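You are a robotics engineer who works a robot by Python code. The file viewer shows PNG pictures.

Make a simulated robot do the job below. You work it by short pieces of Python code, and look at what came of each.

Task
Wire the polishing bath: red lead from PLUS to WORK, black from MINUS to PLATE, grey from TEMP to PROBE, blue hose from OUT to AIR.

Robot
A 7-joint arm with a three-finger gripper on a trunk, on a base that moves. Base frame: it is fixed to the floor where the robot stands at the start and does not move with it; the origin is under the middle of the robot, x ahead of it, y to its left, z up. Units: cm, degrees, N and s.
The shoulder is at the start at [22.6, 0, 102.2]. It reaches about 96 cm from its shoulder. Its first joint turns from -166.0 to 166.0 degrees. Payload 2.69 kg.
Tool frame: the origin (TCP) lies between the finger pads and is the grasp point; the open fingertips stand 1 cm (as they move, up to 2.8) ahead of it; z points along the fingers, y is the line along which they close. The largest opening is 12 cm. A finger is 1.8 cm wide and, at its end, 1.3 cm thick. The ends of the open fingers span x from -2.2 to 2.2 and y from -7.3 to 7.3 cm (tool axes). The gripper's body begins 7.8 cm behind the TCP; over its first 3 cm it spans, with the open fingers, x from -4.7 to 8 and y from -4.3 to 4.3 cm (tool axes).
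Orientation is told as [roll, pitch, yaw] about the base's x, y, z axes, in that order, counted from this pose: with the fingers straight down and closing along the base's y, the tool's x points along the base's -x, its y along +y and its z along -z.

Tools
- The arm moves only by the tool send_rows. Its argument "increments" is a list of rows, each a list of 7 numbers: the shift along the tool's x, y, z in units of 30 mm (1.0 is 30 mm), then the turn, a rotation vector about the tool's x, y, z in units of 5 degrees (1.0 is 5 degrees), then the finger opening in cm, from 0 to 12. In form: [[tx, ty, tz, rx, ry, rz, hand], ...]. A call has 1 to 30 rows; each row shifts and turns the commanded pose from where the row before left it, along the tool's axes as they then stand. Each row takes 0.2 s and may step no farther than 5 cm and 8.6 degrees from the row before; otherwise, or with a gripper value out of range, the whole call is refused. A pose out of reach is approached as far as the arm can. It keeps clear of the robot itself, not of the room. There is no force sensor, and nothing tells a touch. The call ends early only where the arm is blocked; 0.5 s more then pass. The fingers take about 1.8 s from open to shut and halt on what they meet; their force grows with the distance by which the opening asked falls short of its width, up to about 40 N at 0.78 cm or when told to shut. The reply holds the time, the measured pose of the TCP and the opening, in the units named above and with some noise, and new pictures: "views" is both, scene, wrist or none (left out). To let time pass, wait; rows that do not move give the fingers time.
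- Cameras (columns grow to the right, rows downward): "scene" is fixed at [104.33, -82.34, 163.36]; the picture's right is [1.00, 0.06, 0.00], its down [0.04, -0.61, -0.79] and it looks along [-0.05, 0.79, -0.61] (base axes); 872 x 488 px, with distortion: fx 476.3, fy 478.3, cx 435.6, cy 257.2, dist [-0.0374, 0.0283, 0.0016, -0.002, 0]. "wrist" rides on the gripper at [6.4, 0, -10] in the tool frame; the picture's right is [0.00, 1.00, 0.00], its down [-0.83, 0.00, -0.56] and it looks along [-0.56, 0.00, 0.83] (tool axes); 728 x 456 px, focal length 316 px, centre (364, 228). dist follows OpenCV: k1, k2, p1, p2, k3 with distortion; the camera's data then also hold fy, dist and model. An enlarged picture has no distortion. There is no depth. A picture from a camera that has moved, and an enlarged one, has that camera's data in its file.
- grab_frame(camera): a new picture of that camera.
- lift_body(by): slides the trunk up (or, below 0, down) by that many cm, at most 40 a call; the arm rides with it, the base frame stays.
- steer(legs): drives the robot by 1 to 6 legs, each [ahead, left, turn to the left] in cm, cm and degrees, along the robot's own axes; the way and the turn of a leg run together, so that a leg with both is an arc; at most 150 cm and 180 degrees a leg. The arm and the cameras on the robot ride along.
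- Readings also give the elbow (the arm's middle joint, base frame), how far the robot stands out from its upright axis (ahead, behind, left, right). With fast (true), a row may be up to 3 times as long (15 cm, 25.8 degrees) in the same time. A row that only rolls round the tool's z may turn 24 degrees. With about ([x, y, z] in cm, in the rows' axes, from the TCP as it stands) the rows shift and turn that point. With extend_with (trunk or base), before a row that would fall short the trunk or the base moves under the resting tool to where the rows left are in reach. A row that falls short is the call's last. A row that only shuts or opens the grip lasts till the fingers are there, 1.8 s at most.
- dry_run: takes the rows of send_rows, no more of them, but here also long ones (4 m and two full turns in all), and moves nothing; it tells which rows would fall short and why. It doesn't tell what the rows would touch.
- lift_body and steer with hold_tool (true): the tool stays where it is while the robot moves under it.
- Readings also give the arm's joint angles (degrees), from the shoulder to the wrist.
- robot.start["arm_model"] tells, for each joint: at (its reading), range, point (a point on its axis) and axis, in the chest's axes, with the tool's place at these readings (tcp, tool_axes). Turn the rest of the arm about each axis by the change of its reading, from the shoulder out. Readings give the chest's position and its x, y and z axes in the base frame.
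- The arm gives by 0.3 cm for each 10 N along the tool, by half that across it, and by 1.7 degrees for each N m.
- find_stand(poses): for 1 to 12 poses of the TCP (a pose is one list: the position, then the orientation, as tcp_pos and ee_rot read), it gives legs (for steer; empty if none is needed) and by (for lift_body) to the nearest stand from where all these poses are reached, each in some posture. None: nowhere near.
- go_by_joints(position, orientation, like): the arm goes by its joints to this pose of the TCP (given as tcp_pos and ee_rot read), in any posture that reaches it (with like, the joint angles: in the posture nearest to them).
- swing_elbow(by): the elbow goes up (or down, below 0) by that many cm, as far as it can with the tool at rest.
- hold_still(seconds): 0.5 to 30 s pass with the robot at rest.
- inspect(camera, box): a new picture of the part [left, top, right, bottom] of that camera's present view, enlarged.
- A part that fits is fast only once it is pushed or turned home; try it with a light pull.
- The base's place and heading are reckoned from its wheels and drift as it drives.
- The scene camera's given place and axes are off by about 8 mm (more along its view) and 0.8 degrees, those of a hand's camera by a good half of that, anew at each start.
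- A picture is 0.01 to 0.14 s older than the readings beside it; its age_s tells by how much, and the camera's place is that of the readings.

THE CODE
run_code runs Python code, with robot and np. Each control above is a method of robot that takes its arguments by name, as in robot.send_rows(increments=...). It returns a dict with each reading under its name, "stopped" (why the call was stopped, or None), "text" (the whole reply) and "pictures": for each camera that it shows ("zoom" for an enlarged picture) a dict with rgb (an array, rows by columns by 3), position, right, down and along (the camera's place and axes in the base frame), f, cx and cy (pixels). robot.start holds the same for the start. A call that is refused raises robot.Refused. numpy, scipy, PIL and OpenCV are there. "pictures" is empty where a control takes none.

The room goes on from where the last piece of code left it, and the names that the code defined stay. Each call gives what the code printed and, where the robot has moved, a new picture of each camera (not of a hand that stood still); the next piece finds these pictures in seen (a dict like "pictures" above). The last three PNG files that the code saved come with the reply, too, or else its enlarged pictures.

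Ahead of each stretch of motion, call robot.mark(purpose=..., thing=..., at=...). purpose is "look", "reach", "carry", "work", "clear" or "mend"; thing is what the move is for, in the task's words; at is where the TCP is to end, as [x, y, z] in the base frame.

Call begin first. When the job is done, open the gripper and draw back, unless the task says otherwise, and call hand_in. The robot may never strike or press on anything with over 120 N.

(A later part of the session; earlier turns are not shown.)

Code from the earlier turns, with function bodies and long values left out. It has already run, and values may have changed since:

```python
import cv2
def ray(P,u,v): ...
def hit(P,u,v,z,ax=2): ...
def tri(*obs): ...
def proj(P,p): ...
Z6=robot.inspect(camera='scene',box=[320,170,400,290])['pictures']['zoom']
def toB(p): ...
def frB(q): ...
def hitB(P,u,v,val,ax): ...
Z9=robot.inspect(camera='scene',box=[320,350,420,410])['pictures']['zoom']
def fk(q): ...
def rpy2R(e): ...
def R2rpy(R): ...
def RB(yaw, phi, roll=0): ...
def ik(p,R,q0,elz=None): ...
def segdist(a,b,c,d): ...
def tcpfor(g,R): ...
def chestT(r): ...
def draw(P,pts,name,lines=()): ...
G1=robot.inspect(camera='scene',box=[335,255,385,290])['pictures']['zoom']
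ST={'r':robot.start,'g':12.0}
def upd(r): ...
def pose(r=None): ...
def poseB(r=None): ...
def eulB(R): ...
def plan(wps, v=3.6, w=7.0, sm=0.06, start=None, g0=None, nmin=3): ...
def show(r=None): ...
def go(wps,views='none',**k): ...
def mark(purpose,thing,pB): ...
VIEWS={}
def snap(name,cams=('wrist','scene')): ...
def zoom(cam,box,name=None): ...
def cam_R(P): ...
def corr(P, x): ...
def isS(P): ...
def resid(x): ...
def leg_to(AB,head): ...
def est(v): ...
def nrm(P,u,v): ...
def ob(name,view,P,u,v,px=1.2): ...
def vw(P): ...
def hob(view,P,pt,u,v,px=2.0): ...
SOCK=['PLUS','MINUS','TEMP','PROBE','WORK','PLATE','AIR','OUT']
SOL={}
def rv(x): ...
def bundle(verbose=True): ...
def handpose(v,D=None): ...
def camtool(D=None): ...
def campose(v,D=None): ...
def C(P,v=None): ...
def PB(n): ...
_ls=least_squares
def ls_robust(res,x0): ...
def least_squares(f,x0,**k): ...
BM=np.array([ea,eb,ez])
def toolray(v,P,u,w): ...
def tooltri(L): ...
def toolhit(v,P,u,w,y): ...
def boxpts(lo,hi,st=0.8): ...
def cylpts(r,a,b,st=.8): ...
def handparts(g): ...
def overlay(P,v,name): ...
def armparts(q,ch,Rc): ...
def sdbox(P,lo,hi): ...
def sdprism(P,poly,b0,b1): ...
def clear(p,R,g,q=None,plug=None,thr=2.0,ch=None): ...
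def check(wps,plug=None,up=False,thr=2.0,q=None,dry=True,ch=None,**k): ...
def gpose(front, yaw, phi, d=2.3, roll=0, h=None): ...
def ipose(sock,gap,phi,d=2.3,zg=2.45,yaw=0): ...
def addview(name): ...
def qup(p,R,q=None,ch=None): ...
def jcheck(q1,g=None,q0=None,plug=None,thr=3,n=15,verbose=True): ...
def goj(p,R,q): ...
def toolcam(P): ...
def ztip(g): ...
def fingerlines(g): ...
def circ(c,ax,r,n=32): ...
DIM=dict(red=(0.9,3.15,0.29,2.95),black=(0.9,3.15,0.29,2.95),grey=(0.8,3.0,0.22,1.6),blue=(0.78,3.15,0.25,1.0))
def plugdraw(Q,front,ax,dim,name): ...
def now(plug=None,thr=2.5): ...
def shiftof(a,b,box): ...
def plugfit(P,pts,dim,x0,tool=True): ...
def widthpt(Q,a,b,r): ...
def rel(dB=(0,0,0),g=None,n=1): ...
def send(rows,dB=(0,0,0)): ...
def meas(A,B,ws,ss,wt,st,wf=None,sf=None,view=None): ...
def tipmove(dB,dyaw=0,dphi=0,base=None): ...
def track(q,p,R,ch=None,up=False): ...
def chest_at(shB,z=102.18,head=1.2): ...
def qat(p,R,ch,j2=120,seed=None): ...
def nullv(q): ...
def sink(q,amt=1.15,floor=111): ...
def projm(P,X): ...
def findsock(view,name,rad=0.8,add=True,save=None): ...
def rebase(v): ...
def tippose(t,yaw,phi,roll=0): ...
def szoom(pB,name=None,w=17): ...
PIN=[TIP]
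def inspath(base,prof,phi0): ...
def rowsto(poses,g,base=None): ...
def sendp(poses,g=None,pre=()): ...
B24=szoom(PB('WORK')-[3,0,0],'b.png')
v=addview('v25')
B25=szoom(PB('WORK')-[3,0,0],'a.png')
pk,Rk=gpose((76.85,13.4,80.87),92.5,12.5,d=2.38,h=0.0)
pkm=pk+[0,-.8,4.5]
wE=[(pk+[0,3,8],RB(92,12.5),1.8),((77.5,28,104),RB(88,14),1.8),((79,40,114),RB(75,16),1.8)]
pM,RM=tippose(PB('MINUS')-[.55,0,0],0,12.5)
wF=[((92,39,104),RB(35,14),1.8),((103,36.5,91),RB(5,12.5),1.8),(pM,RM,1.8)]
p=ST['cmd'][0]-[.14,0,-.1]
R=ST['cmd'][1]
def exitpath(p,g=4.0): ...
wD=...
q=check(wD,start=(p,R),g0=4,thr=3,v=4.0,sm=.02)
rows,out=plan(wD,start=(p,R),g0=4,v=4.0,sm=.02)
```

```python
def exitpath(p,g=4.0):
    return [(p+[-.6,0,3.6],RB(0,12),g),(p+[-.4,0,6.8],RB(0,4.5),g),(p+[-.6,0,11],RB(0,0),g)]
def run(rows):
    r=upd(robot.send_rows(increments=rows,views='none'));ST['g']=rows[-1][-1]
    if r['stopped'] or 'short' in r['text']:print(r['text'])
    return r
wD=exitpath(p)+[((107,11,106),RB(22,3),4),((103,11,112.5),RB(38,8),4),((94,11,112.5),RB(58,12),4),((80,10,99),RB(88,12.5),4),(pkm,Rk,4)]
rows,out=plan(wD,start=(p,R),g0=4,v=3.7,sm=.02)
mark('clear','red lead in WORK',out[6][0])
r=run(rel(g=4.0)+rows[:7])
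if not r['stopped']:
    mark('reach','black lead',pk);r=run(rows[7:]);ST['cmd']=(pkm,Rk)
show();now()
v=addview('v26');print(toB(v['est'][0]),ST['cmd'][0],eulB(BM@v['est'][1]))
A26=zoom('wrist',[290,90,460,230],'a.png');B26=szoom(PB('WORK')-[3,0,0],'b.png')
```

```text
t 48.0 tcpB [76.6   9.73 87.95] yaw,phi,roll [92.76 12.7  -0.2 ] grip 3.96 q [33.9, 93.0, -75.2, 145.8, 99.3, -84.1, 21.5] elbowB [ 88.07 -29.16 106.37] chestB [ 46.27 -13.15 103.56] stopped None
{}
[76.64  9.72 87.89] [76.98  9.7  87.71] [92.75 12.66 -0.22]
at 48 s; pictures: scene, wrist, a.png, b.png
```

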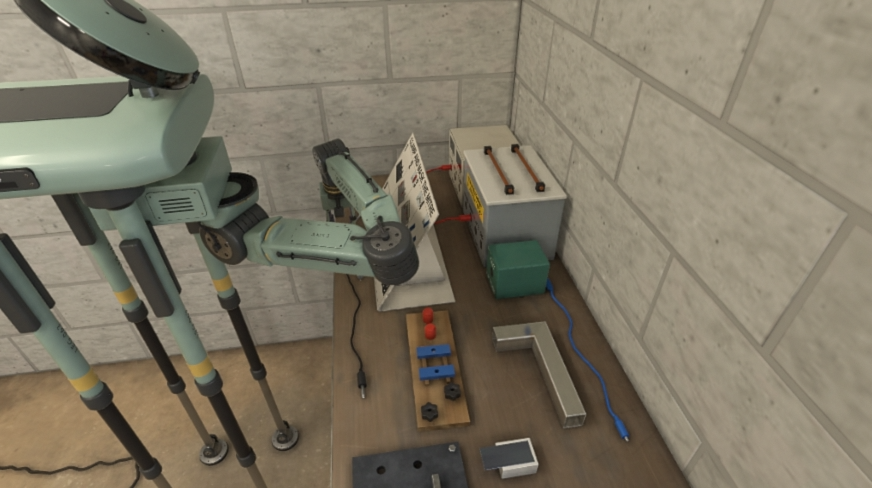

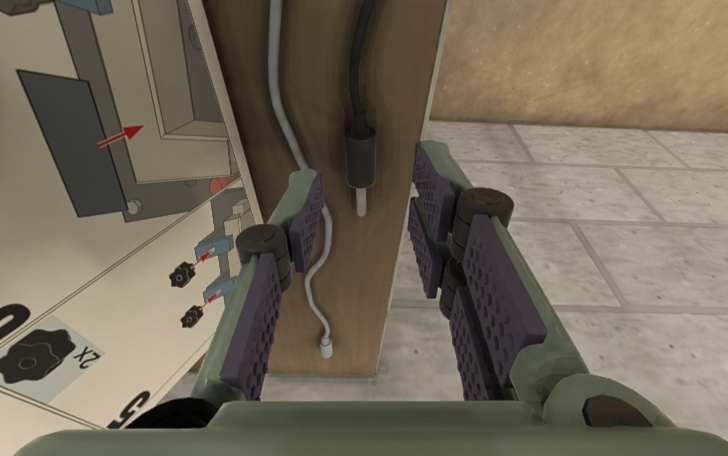

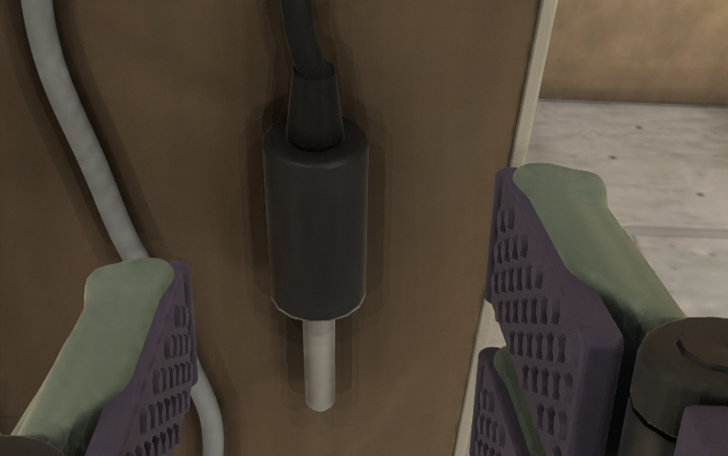

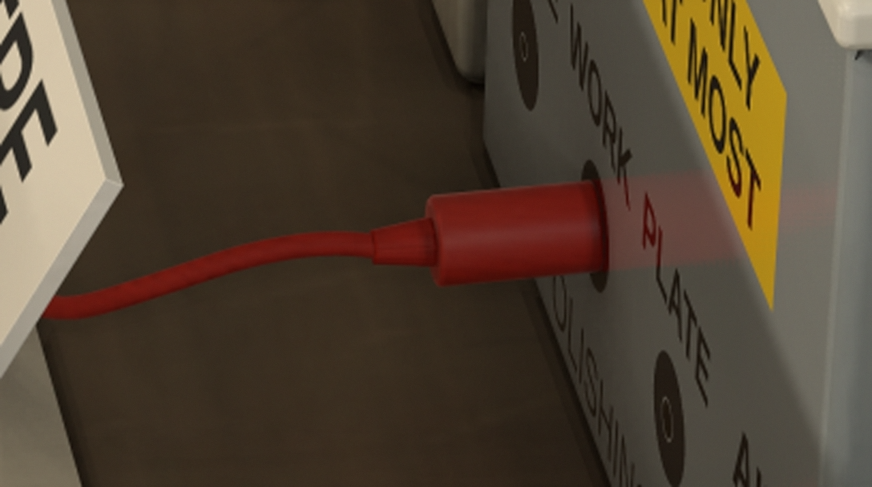

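```python
def hulld(Q,pts3,uv):
    h=cv2.convexHull(projm(Q,pts3).astype(np.float32));return np.array([cv2.pointPolygonTest(h,(float(a),float(b)),True) for a,b in uv])
def rcyl(a,b,ax,r,bv=.05):
    return np.vstack([circ(a,ax,r-bv,48),circ(a+bv*ax,ax,r,48),circ(b-bv*ax,ax,r,48),circ(b,ax,r-bv,48)])
def fitplug(Q,body,pin,dim,x0,z=None,free=False,name=None):
    def mk(x):
        ax=frB([np.cos(np.radians(x[2])),np.sin(np.radians(x[2])),0]);d=x[3:7] if free else dim
        return frB([x[0],x[1],(79.97+d[0]) if z is None else z]),ax,d
    def res(x):
        f,ax,d=mk(x);r=list(hulld(Q,rcyl(f-d[1]*ax,f,ax,d[0]),body))
        if pin:r+=list(hulld(Q,rcyl(f,f+d[3]*ax,ax,d[2],.07),pin))
        if free:r+=list((x[3:7]-np.array(dim))*.5)
        return r
    s=_ls(res,list(x0)+(list(dim) if free else []),diff_step=None,x_scale=1,jac=lambda x:np.array([(np.array(res(x+e))-np.array(res(x-e)))/(2*e.sum()) for e in np.eye(len(x))*.02]).T)
    f,ax,d=mk(s.x);print('front',toB(f),'yaw',round(s.x[2],1),'dim',np.round(d,2),'res',np.round(s.fun,1))
    if name:plugdraw(Q,f,ax,d,name)
    return toB(f),s.x[2],tuple(d)
fk_,yk,dk=fitplug(C(A26),[(263,160),(369,160),(270,290),(366,290),(319,320),(278,124),(354,124)],[(303,340),(335,340),(305,395),(334,395),(320,411)],DIM['red'],(76.85,13.4,92),free=True,name='a.png')
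fk_,yk,dk=fitplug(C(A26),[(263,160),(369,160),(270,290),(366,290),(319,320),(278,124),(354,124)],[(303,340),(335,340),(305,395),(334,395),(320,411)],(.9,3.1,.29,2.95),(76.85,13.4,92))
for u,v_ in((36,10),(62,100),(95,180),(128,250),(200,390),(212,445)):print(hitB(C(A26),u,v_,80.25,2))
```

```text
front [76.8  13.12 80.86] yaw 93.1 dim [0.89 3.12 0.31 2.91] res [ 0.2  0.2 -0.2 -0.3  0.  -0.2  0.2 -0.1 -0.5  0.2  0.5  0.  -0.  -0.   0.  -0. ]
front [76.8  13.1  80.87] yaw 93.1 dim [0.9  3.1  0.29 2.95] res [ 0.6  0.5  0.1  0.  -0.5 -0.3  0.1 -1.  -1.4 -0.6 -0.3  0.4]
[81.42  8.31 80.25]
[81.22  9.81 80.25]
[80.85 11.31 80.25]
[80.4  12.79 80.25]
[79.2  16.35 80.25]
[79.   18.04 80.25]
at 48 s; pictures: a.png
```

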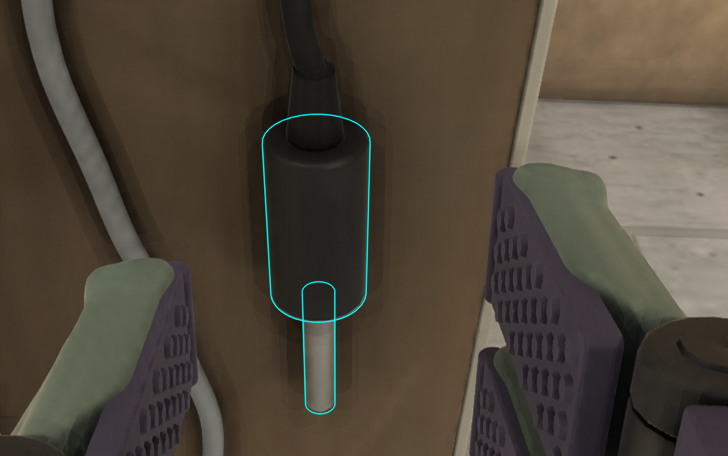

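```python
DIM['black']=(.89,3.12,.3,2.92)
def grasp(front,yaw,phi,d=2.36,g=3.4,roll=0,h=0.0,view=None,dA=0):
    rebase(view);p,R=gpose(front,yaw,phi,d=d,roll=roll,h=h);p=p+[dA,0,0];p0=ST['cmd'][0]
    w=[(p+[0,0,1.8],R,g),(p,R,g)]
    check(w,start=ST['cmd'],thr=1.5,v=2.5,dry=False)
    rows,out=plan(w,start=ST['cmd'],v=2.5);ST['cmd']=(p,R)
    run(rows+rel(g=2.5)+rel(g=1.8)+rel(g=0));show()
grasp(fk_,yk,12.5,view='v26')
v=addview('v27');print(toB(v['est'][0]),ST['cmd'][0],eulB(BM@v['est'][1]))
A27=zoom('wrist',[270,110,480,270],'a.png')
```

```text
4 rows; err 0.01 q [ 33.  90. -84. 146.  90. -81.  21.] elbow [ 88.61 -29.13 104.08] {'fing-bench': (0.01, 3)}
t 50.7 tcpB [76.91 10.12 83.23] yaw,phi,roll [92.67 12.2   0.78] grip 1.82 q [33.5, 91.0, -84.1, 145.5, 91.9, -80.8, 20.8] elbowB [ 88.47 -29.12 104.44] chestB [ 46.19 -13.16 103.08] stopped None
[76.98 10.18 83.13] [76.95 10.22 83.21] [92.82 12.22  0.75]
at 51 s; pictures: scene, wrist, a.png
```

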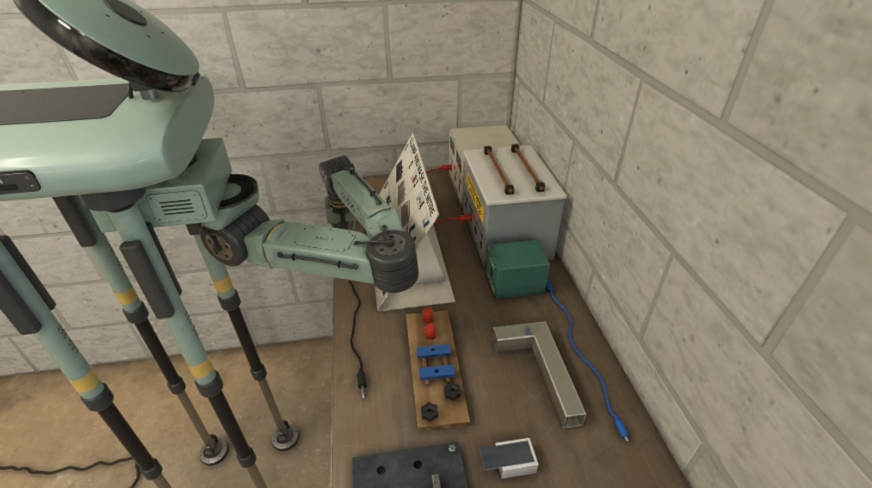

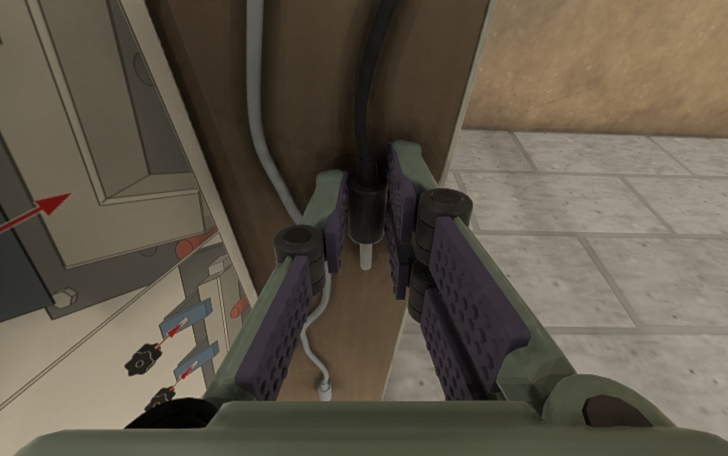

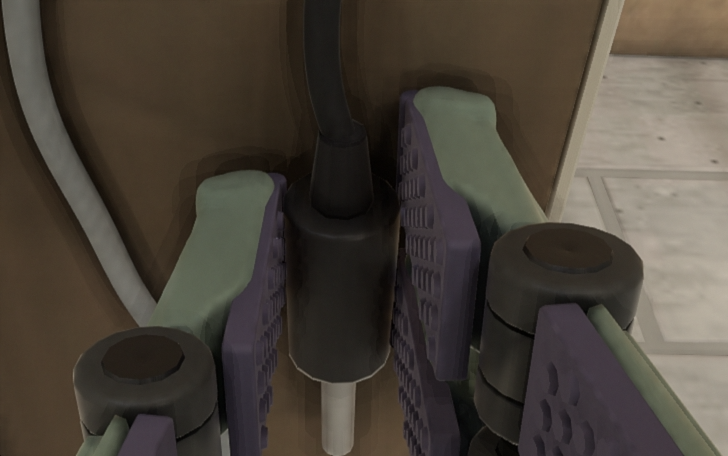

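```python
TIP=np.array([-5.28,0.02,3.62]);PIN=[TIP]
p,R=ST['cmd']
wE=[(p+[0,.5,4],RB(92,12.5),1.8),((80,14,105),RB(88,13),1.8)]
q=check(wE,start=ST['cmd'],g0=1.8,thr=4,plug=PIN)
for s in(.3,.6,1):
    d=s*np.array([-6.3,25,0]);print(clear(np.array([80,14,105])+d,wE[-1][1],1.8,q,PIN,thr=5,ch=chest_at((56.3+d[0],-13+d[1]),103.4)))
mark('carry','black lead to MINUS',PB('MINUS')+[-2.9,0,2.4])
go([(a,b,0) for a,b,c in wE],start=ST['cmd'],g0=0,v=3.0)
K1=zoom('scene',[310,200,410,400],'a.png')
```

```text
8 rows; err 0.0 q [ 25. 107. -56. 123. 119. -95.  20.] elbow [ 88.29 -24.15 115.43] {'fing-bench': (1.4, 0), 'pin-bench': (2.21, 0)}
{}
{}
{}
t 53.1 tcpB [ 80.27  13.84 104.81] yaw,phi,roll [87.87 12.8   0.29] grip 1.82 q [25.6, 106.4, -56.0, 123.4, 119.3, -94.9, 20.5] elbowB [ 88.42 -24.24 115.13] chestB [ 46.23 -13.14 103.09] stopped None
at 53 s; pictures: scene, wrist, a.png
```

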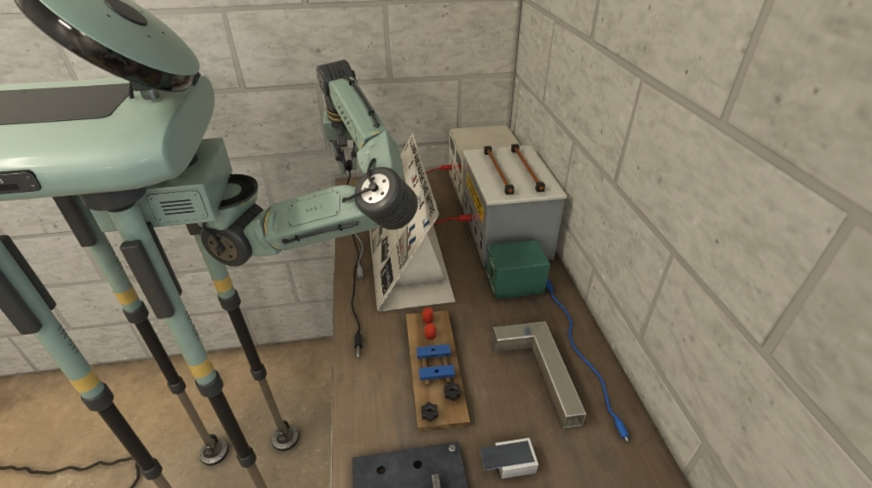

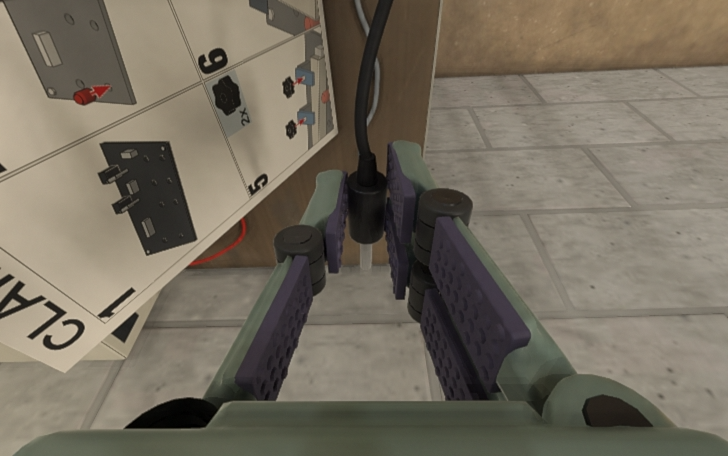

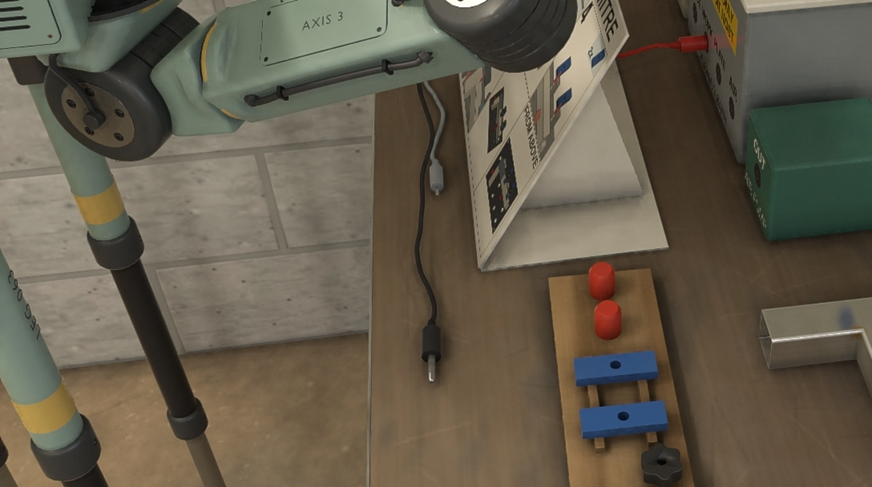

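```python
for n,(u,v_) in dict(tip=(432,380),f=(431,356),rel=(432,320)).items():print(n,hitB(C(K1),u,v_,80.87,2))
w=[((79.3,13,111.5),RB(85,14),1.8)]
check(w,start=ST['cmd'],g0=1.8,thr=4,plug=PIN,dry=False)
rows,out=plan([(a,b,0) for a,b,c in w],start=ST['cmd'],g0=0);print(robot.dry_run(increments=rows)['text'])
go([(a,b,0) for a,b,c in w],start=ST['cmd'],g0=0)
x,y,h=ST['r']['robot x, y, heading'];b=toB([x,y,0]);print(b)
lg=leg_to((b[0]-7.4,b[1]+26.5),h);print(lg)
r=upd(robot.steer(legs=[lg]));show();print(r['text'])
ST['stand']=3
v=addview('v28');print(toB(v['est'][0]),eulB(BM@v['est'][1]))
K2=zoom('scene',[310,170,410,320],'a.png')
```

```text
tip [ 79.2  -31.72  80.87]
f [ 79.19 -28.9   80.87]
rel [ 79.39 -24.47  80.87]
4 rows; err 0.0 q [ 26. 112. -49. 117. 125. -99.  23.] elbow [ 86.95 -24.17 118.53] {}
every row is in reach
t 54.2 tcpB [ 79.54  13.08 111.39] yaw,phi,roll [85.02 13.7   0.1 ] grip 1.82 q [25.9, 111.5, -48.9, 117.2, 125.3, -99.5, 22.4] elbowB [ 87.   -24.04 118.54] chestB [ 46.28 -13.09 103.13] stopped None
[ 33.71 -13.25   0.  ]
[-6.8, 26.6, 0.0]
t 57.3 tcpB [ 72.08  39.6  111.34] yaw,phi,roll [85.12 13.7   0.1 ] grip 1.82 q [25.9, 111.4, -49.0, 117.2, 125.2, -99.4, 22.4] elbowB [ 80.04   2.47 118.5 ] chestB [ 38.88  13.41 103.18] stopped None
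time: 57.3
tcp_pos: [62.27, 53.72, 111.34]
ee_rot: [0.1, -13.7, 97.1]
grip_width: 1.82
joint angles: [25.9, 111.4, -49.0, 117.2, 125.2, -99.4, 22.4]
elbow: [77.78, 19.06, 118.5]
trunk travel left (down, up): [-60.9, 0.4]
robot x, y, heading: [23.16, 18.53, 13.2]
stands out: [60.6, 30.6, 30.6, 30.6]
chest position: [35.24, 21.2, 103.18]
chest axes: [[0.9731, 0.2304, 0.0001], [-0.2304, 0.9731, -0.0001], [-0.0001, 0.0, 1.0]]
[ 72.1   39.64 111.29] [85.21 13.74  0.09]
at 57 s; pictures: scene, wrist, a.png
```

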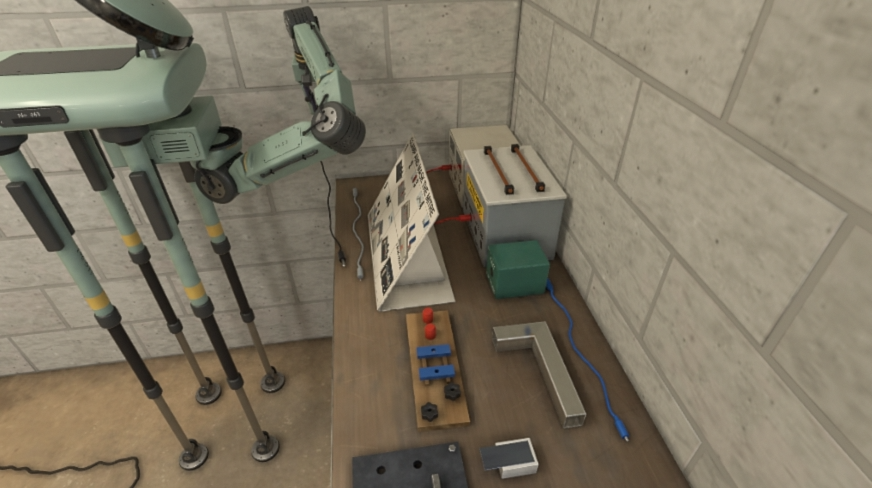

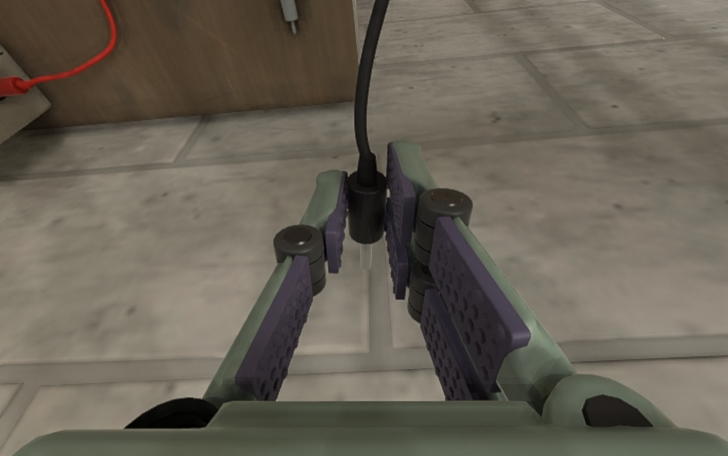

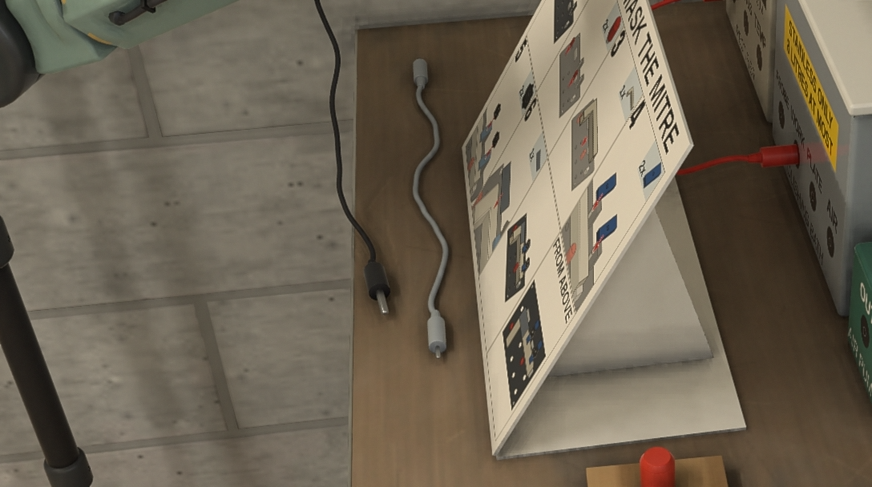

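```python
for n,(u,v_) in dict(tip=(385,310),f=(379,289),rel=(372,258)).items():print(n,hitB(C(K2),u,v_,80.87,2))
print('edge',hitB(C(K2),353,290,80,2))
SOL[('st',0,3)]=SOL[('st',0,2)].copy();SOL[('st',1,3)]=SOL[('st',1,2)].copy()
W28=VIEWS['v28']['wrist']
print(proj(C(W28),SOL[('p','g2tip')]),proj(C(W28),SOL[('p','benchFL')]))
rebase('v28')
pM,RM=tippose(PB('MINUS')-[2.5,-.3,-1.2],3,12.5);print(pM)
qM=qat(pM,RM,None,119.5)[0];jcheck(qM,g=1.8,plug=PIN,thr=4)
wF=[((84,40,107),RB(60,14),1.8),((95,39,98),RB(25,13),1.8),(pM,RM,1.8)]
q=check(wF,start=ST['cmd'],g0=1.8,thr=4,plug=PIN,dry=False)
```

```text
tip [76.26  0.13 80.87]
f [75.77  3.02 80.87]
rel [75.18  7.45 80.87]
edge [73.48  4.36 80.  ]
[293.33  31.44] [360.59 101.38]
[104.65  35.45  88.52]
[[ 72.1  39.6 111.3  85.1  13.8   0.1]
 [ 75.7  42.  108.7  73.6  12.4   4. ]
 [ 79.8  43.6 105.6  61.7  10.5   6.4]
 [ 84.3  44.3 102.1  49.4   8.8   7. ]
 [ 89.2  43.9  98.4  37.2   7.7   6.3]
 [ 94.3  42.3  94.8  25.4   7.8   4.6]
 [ 99.5  39.5  91.4  13.9   9.3   2.3]
 [104.7  35.5  88.5   3.   12.5   0. ]]
[  21.4  118.9 -108.    90.5  108.6  -67.9   62.2] {'pin-wallL': (1.1, 5), 'fing-wallL': (2.29, 6), 'box-wallL': (3.14, 6), 'palm-wallL': (2.56, 7), 'pin-rect': (2.57, 14)}
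14 rows; err 0.0 q [ 24. 104. -91.  90.  92. -83.  65.] elbow [ 82.51   3.29 111.52] {'pin-rect': (2.57, 13), 'fore-board': (2.68, 13)}
at 57 s; pictures: none, as the robot has not moved
```

```python
pM,RM=tippose(PB('MINUS')-[1.1,0,0],0,12.5);print(pM)
wF=[((84,40.5,108),RB(62,14),1.8),((95,39.5,99),RB(28,13),1.8),(pM+[-2.5,.6,2],RB(4,12.5),1.8),(pM,RM,1.8)]
q=check(wF,start=ST['cmd'],g0=1.8,thr=4,plug=PIN,dry=False,v=3.2)
q=check([(pM+[4.4,0,0],RB(0,13),1.8)],start=(pM,RM),q=q,g0=1.8,thr=4)
rows,out=plan([(a,b,0) for a,b,c in wF],start=ST['cmd'],g0=0,v=3.2);print(robot.dry_run(increments=rows)['text'])
```

```text
[106.05  35.46  87.32]
16 rows; err 0.0 q [ 23. 103. -93.  87.  91. -83.  66.] elbow [ 82.92   4.11 110.82] {'pin-rect': (1.17, 15), 'fore-board': (1.49, 15)}
3 rows; err 0.0 q [ 19. 101. -94.  77.  91. -83.  60.] elbow [ 83.64   6.39 110.06] {'box-rect': (0.18, 2), 'fing-rect': (-0.07, 2), 'fore-board': (0.83, 2), 'palm-rect': (2.02, 2)}
every row is in reach
at 57 s; pictures: scene, wrist
```

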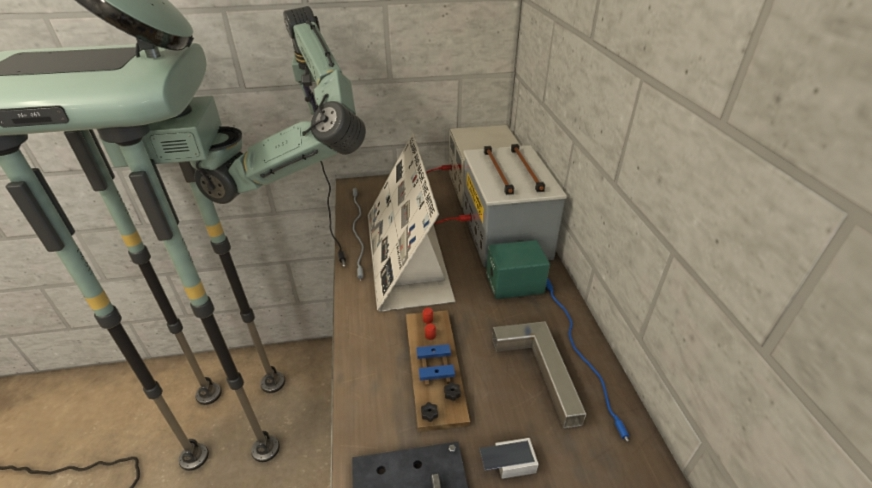

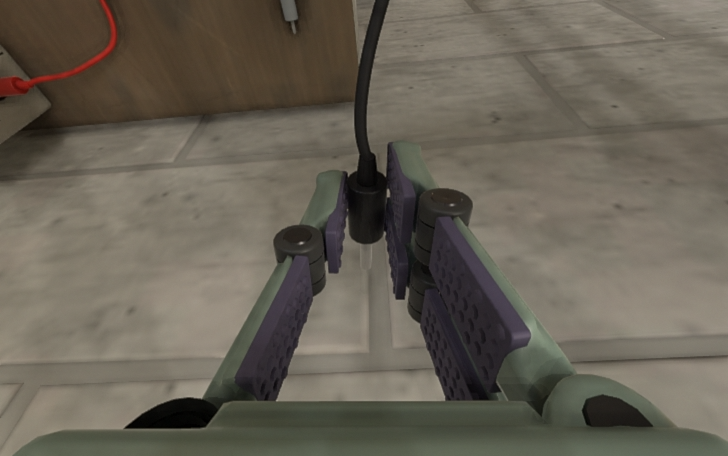

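```python
go([(a,b,0) for a,b,c in wF],start=ST['cmd'],g0=0,v=3.2);now(PIN)
v=addview('v29');print(toB(v['est'][0]),ST['cmd'][0],eulB(BM@v['est'][1]))
A29=zoom('wrist',[328,215,404,291],'a.png');B29=szoom(PB('MINUS')-[3,0,0],'b.png');K3=zoom('scene',[310,170,410,320],'c.png')
```

```text
t 60.9 tcpB [106.02  35.67  87.25] yaw,phi,roll [-0.1 12.5  0. ] grip 1.82 q [22.6, 100.1, -89.8, 87.4, 88.6, -85.6, 66.7] elbowB [ 83.38   4.1  109.22] chestB [ 38.96  13.46 102.93] stopped None
{'pin-rect': 1.19, 'fore-board': 0.97}
[106.05  35.64  87.25] [106.05  35.46  87.32] [-0.01 12.5  -0.03]
at 61 s; pictures: scene, wrist, a.png, b.png, c.png
```

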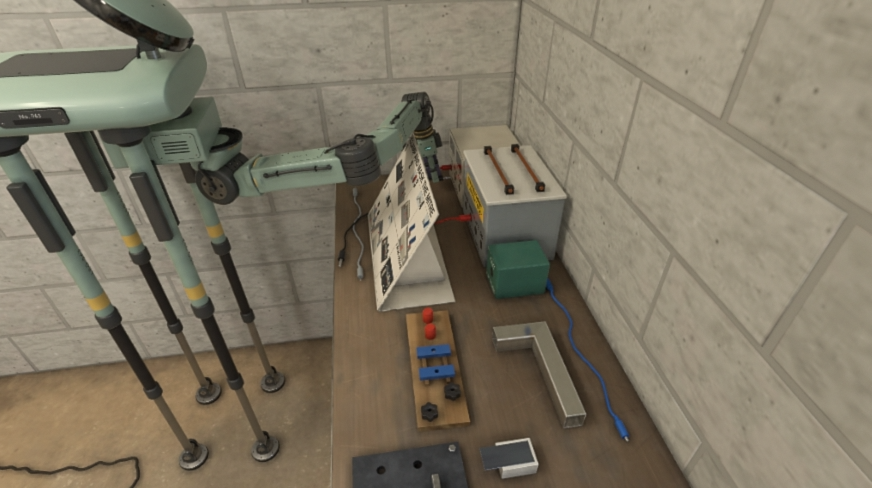

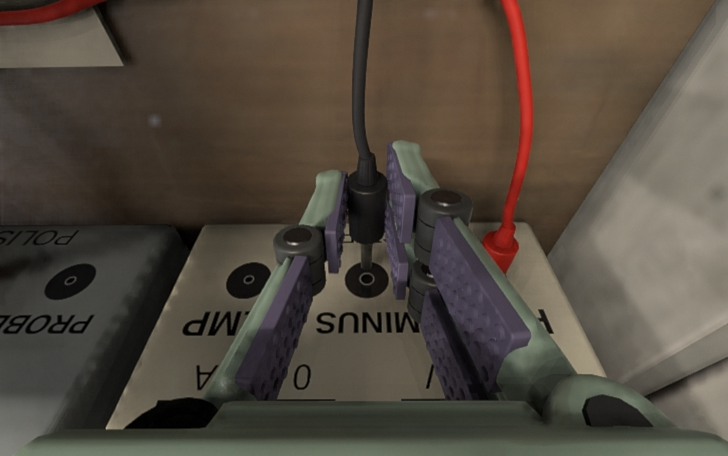

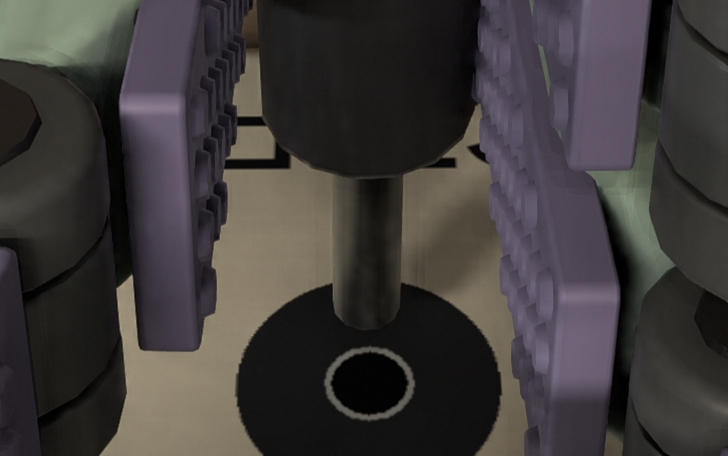

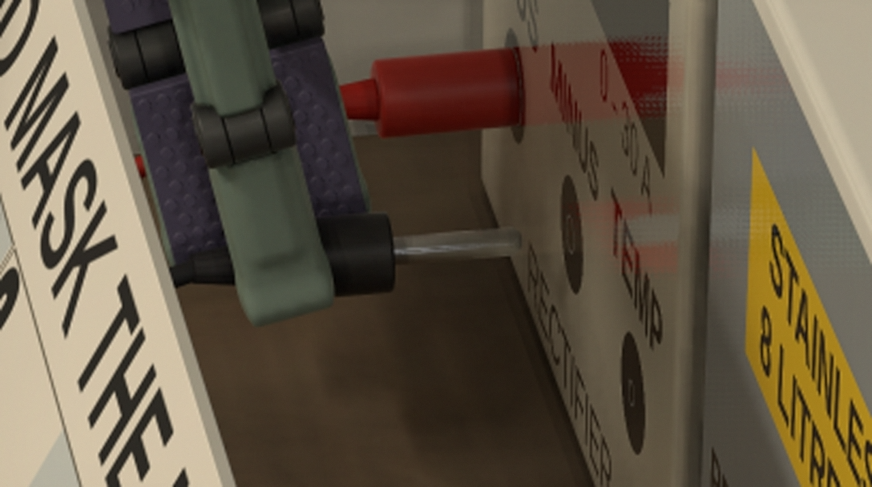

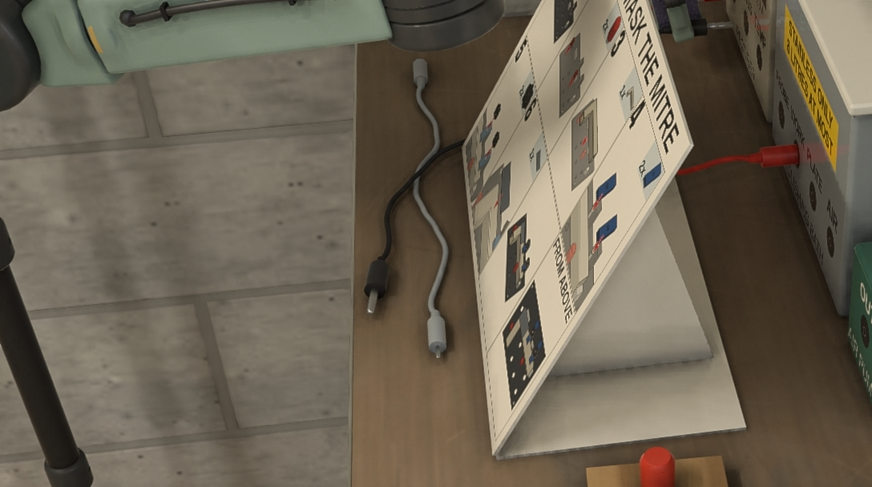

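```python
r=upd(robot.swing_elbow(by=5));show();now(PIN,thr=4)
v=addview('v30');print(toB(v['est'][0]),ST['cmd'][0],eulB(BM@v['est'][1]))
findsock('v30','MINUS');findsock('v30','TEMP');findsock('v30','PROBE');bundle()
A30=zoom('wrist',[328,215,404,291],'a.png');B30=szoom(PB('MINUS')-[3,0,0],'b.png')
for n in SOCK:print(n,PB(n))
```

```text
t 61.8 tcpB [106.09  35.68  87.18] yaw,phi,roll [-0.02 12.5  -0.1 ] grip 1.82 q [21.7, 109.9, -100.5, 87.5, 99.0, -75.7, 66.1] elbowB [ 82.19   4.97 114.81] chestB [ 39.01  13.39 103.07] stopped None
{'fing-bench': 3.98, 'pin-rect': 1.12, 'fore-board': 2.81}
[106.07  35.62  87.26] [106.05  35.46  87.32] [ 0.05 12.52 -0.11]
MINUS score 64.2 off [0.18 0.   0.4 ] px [380. 227.]
TEMP score 69.1 off [0.21 0.01 0.26] px [387.9 229.4]
PROBE score 71.9 off [0.26 0.01 0.26] px [388.2 227.5]
S [-0.81 -0.09  0.49  1.07  0.15  1.64] W [-0.06  0.13  0.13 -0.2  -0.03 -0.14] [(('st', 0, 3), array([-0.02,  0.34,  0.17])), (('st', 1, 3), array([0.01, 0.09, 0.05])), (('st', 2, 3), array([-0.02,  0.24, -0.04]))] rms 0.33 out []
PLUS [113.13  42.66  84.92]
MINUS [113.13  35.66  84.92]
TEMP [113.16  28.66  84.92]
PROBE [113.2   18.07  84.93]
WORK [113.22  11.46  84.93]
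PLATE [113.23   4.86  84.93]
AIR [113.25  -1.73  84.93]
OUT [113.28 -13.33  84.93]
at 62 s; pictures: scene, wrist, a.png, b.png
```

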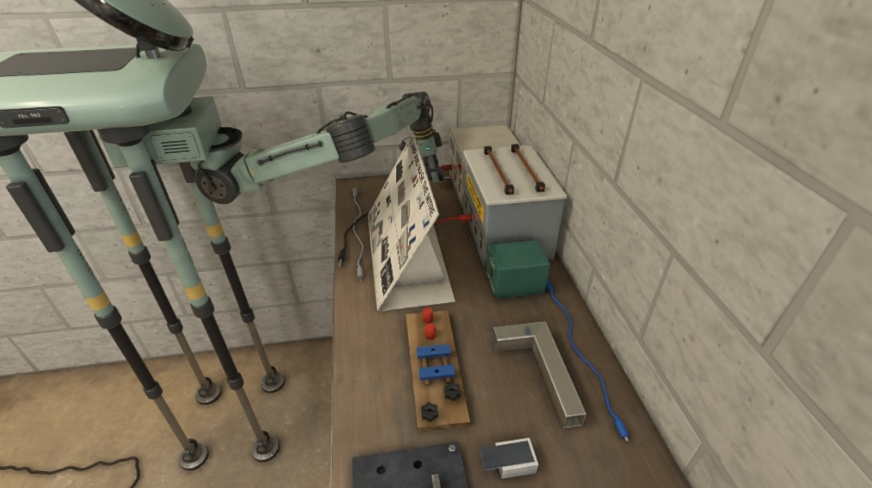

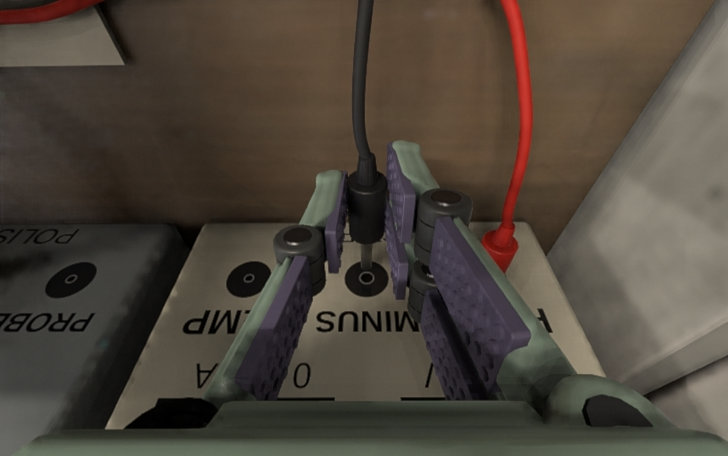

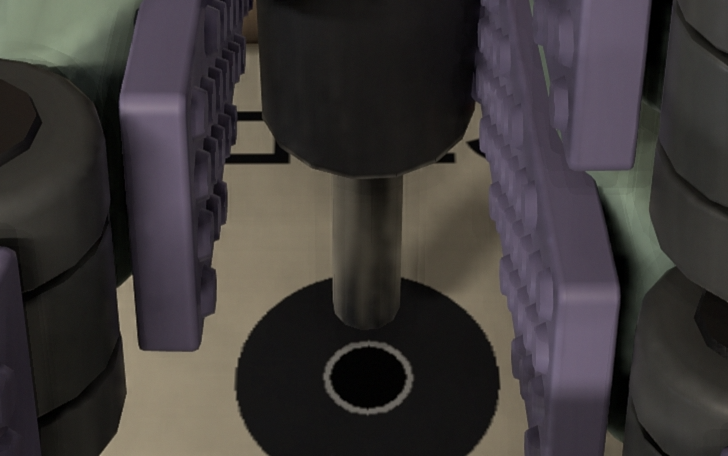

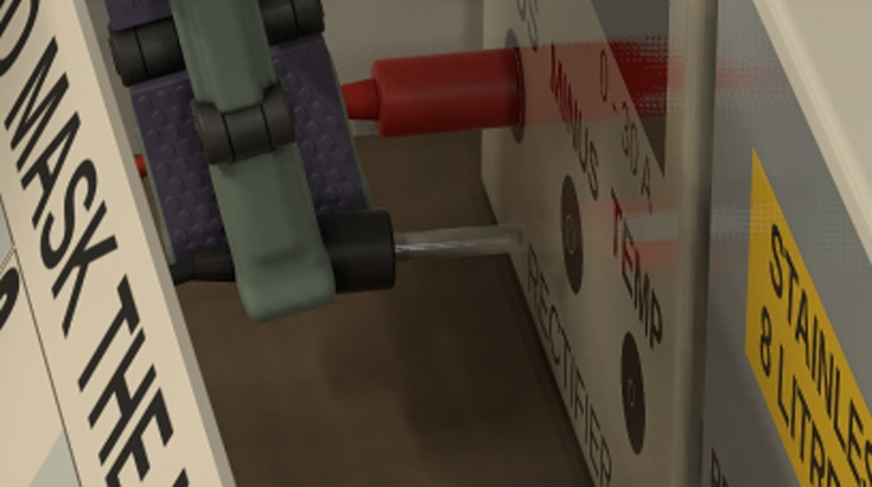

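```python
d=meas(A30,B30,(368,377),(571,234),(366,307),(522,238))
p,R=handpose('v30');t,_=tri((C(A30),366,307),(C(B30),522,238));print(R.T@(t-p))
rebase('v30')
b1=tipmove((d[0]-.13,d[1],d[2]),0,.3)
sendp([tipmove(((d[0]-.13)*.6,d[1],d[2]),0,.2),b1])
v=addview('v31');print(toB(v['est'][0]),ST['cmd'][0],eulB(BM@v['est'][1]))
A31=zoom('wrist',[328,215,404,291],'a.png');B31=szoom(PB('MINUS')-[3,0.18,0],'b.png')
```

```text
socket [113.15  35.66  84.91] [0.01, 0.01] tip [112.03  35.64  84.91] [0.02, 0.02] socket-tip [1.12 0.02 0.  ]
tip in tool [-5.31  0.03  3.61]
[-5.31  0.03  3.61]
t 62.5 tcpB [107.09  35.57  87.32] yaw,phi,roll [-0.12 13.1  -0.1 ] grip 1.82 q [21.0, 109.3, -100.6, 85.5, 98.5, -75.9, 65.0] elbowB [ 82.22   5.64 114.25] chestB [ 39.02  13.39 103.08] stopped None
[107.05  35.58  87.33] [107.04  35.64  87.25] [-0.08 12.98 -0.12]
at 62 s; pictures: scene, wrist, a.png, b.png
```

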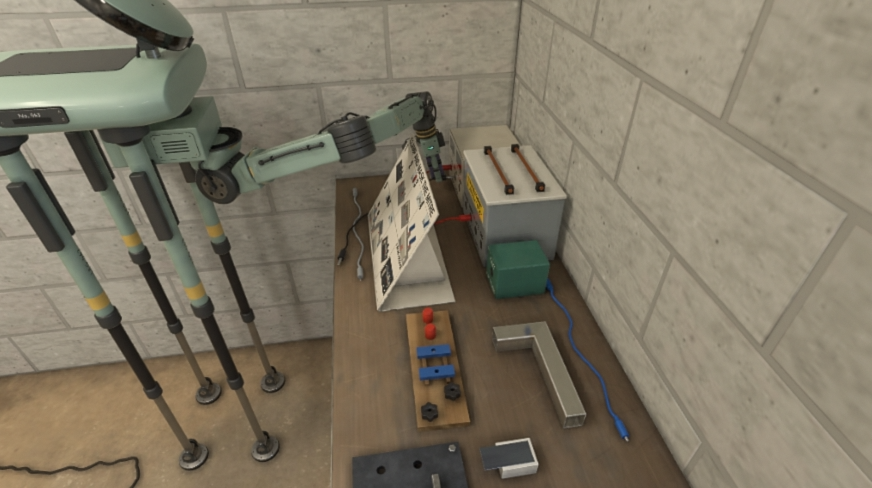

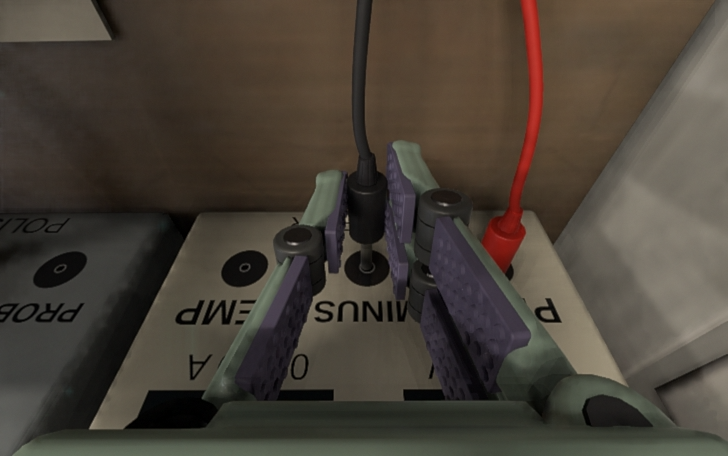

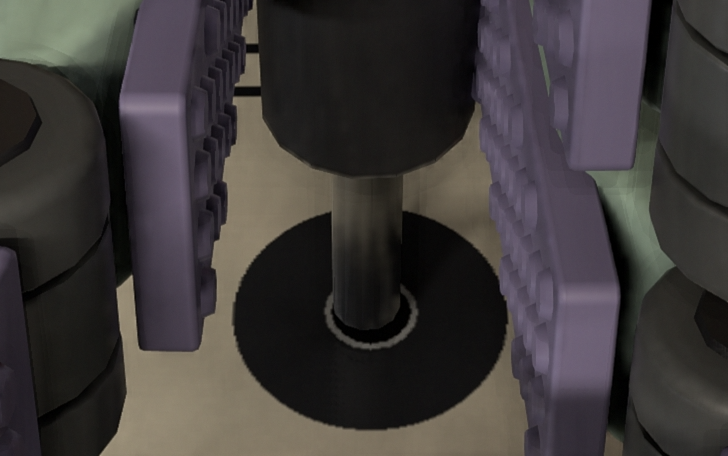

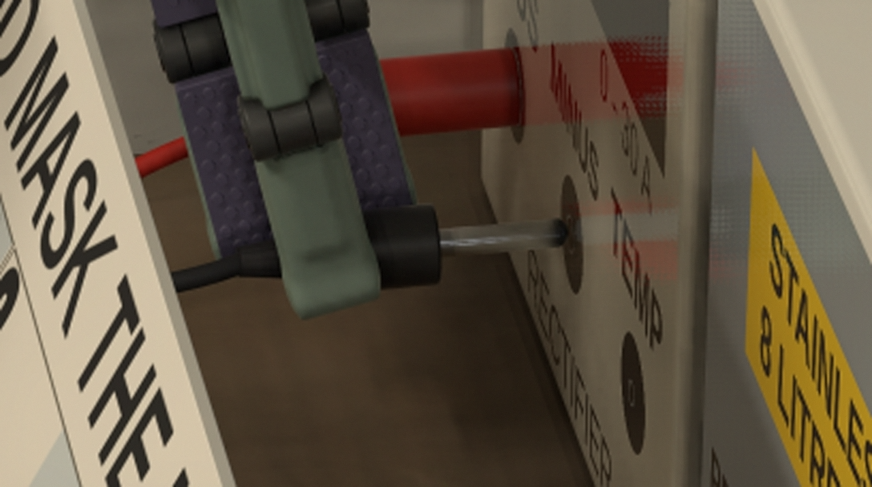

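```python
d=meas(A31,B31,(372,315),(571,234),(366,307),(567,233))
TIP=np.array([-5.31,0.03,3.61]);PIN=[TIP]
b2=tipmove((0.05,0.045,-0.04));b3=tipmove((0.42,0,0),base=b2)
sendp([b2,b3])
v=addview('v32');print(toB(v['est'][0]),ST['cmd'][0],eulB(BM@v['est'][1]))
A32=zoom('wrist',[328,215,404,291],'a.png');B32=szoom(PB('MINUS')-[3,0.18,0],'b.png');print(shiftof(B31,B32,(160,0,420,330)))
```

```text
socket [113.16  35.63  84.96] [0.02, 0.02] tip [113.04  35.59  84.99] [0.03, 0.03] socket-tip [ 0.12  0.05 -0.03]
tip in tool [-5.31  0.02  3.63]
t 63.3 tcpB [107.43  35.69  87.28] yaw,phi,roll [ 0.12 12.7   0.1 ] grip 1.82 q [20.8, 108.9, -100.5, 84.6, 98.5, -76.0, 64.0] elbowB [ 82.17   5.41 114.01] chestB [ 39.02  13.41 103.07] stopped None
[107.4   35.61  87.32] [107.51  35.68  87.21] [ 0.28 12.72  0.04]
[0.07 0.12]
at 63 s; pictures: scene, wrist, a.png, b.png
```

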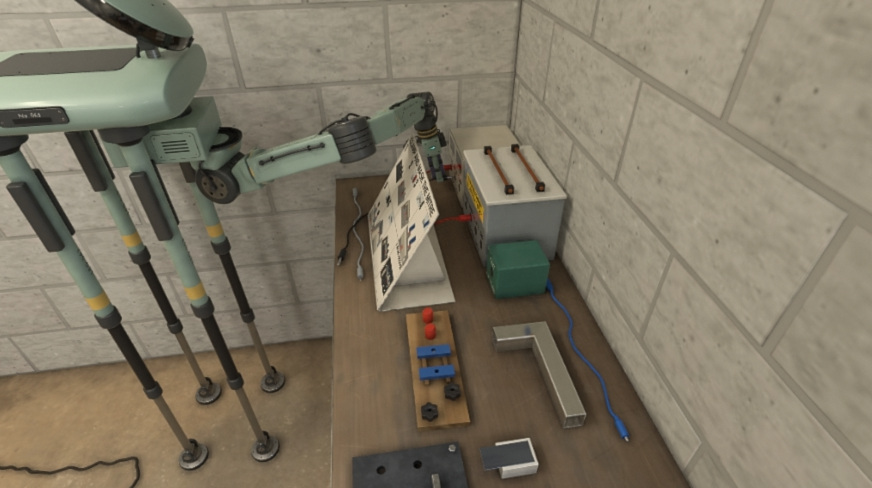

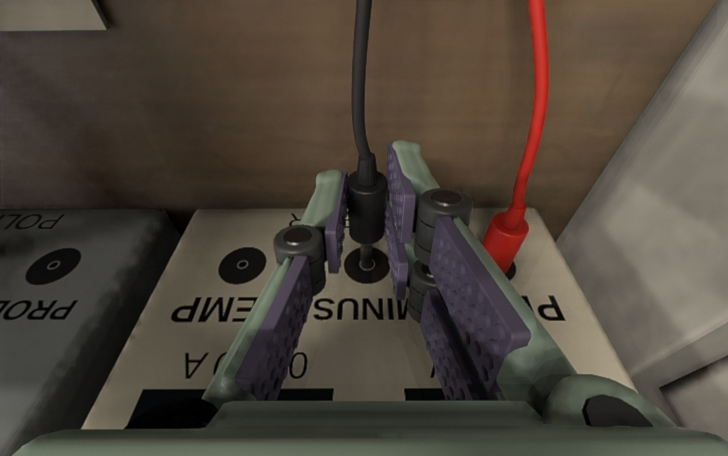

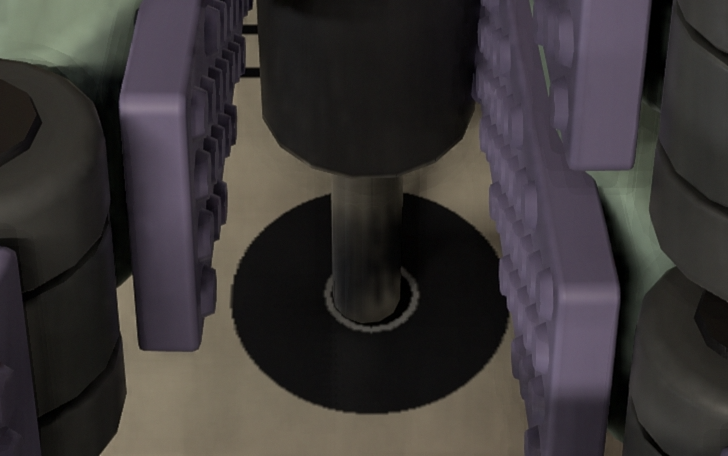

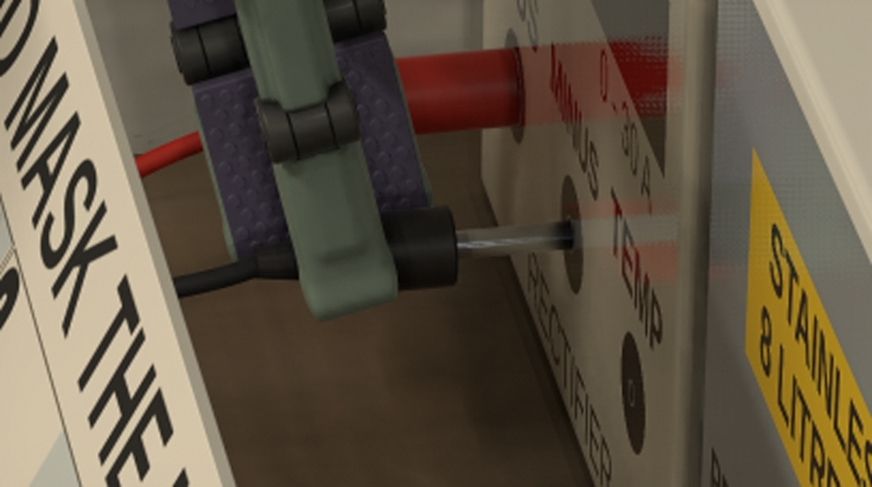

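```python
mark('work','black lead into MINUS',ST['cmd'][0]+[2.6,0,0])
b=ST['cmd'];poses=[tipmove((s,.04,dz),0,ph,base=b) for s,dz,ph in[(.7,.02,.1),(1.6,.02,.2),(2.4,.03,.3),(2.85,.03,.4),(3.1,.03,.5)]]
sendp(poses);now()
v=addview('v33');print(toB(v['est'][0]),ST['cmd'][0],eulB(BM@v['est'][1]))
A33=zoom('wrist',[300,150,430,291],'a.png');B33=szoom(PB('MINUS')-[3,0.18,0],'b.png')
```

```text
t 64.6 tcpB [109.88  35.7   87.24] yaw,phi,roll [ 0.24 12.4   0.2 ] grip 1.82 q [17.9, 107.6, -101.6, 77.1, 99.2, -76.5, 59.2] elbowB [ 82.95   7.13 113.33] chestB [ 38.96  13.4  103.11] stopped None
{'palm-rect': 2.47, 'box-rect': 0.63, 'fing-rect': 0.52, 'fore-board': 2.14}
[110.03  35.67  87.31] [110.59  35.72  87.19] [ 0.31 12.44  0.1 ]
at 65 s; pictures: scene, wrist, a.png, b.png
```

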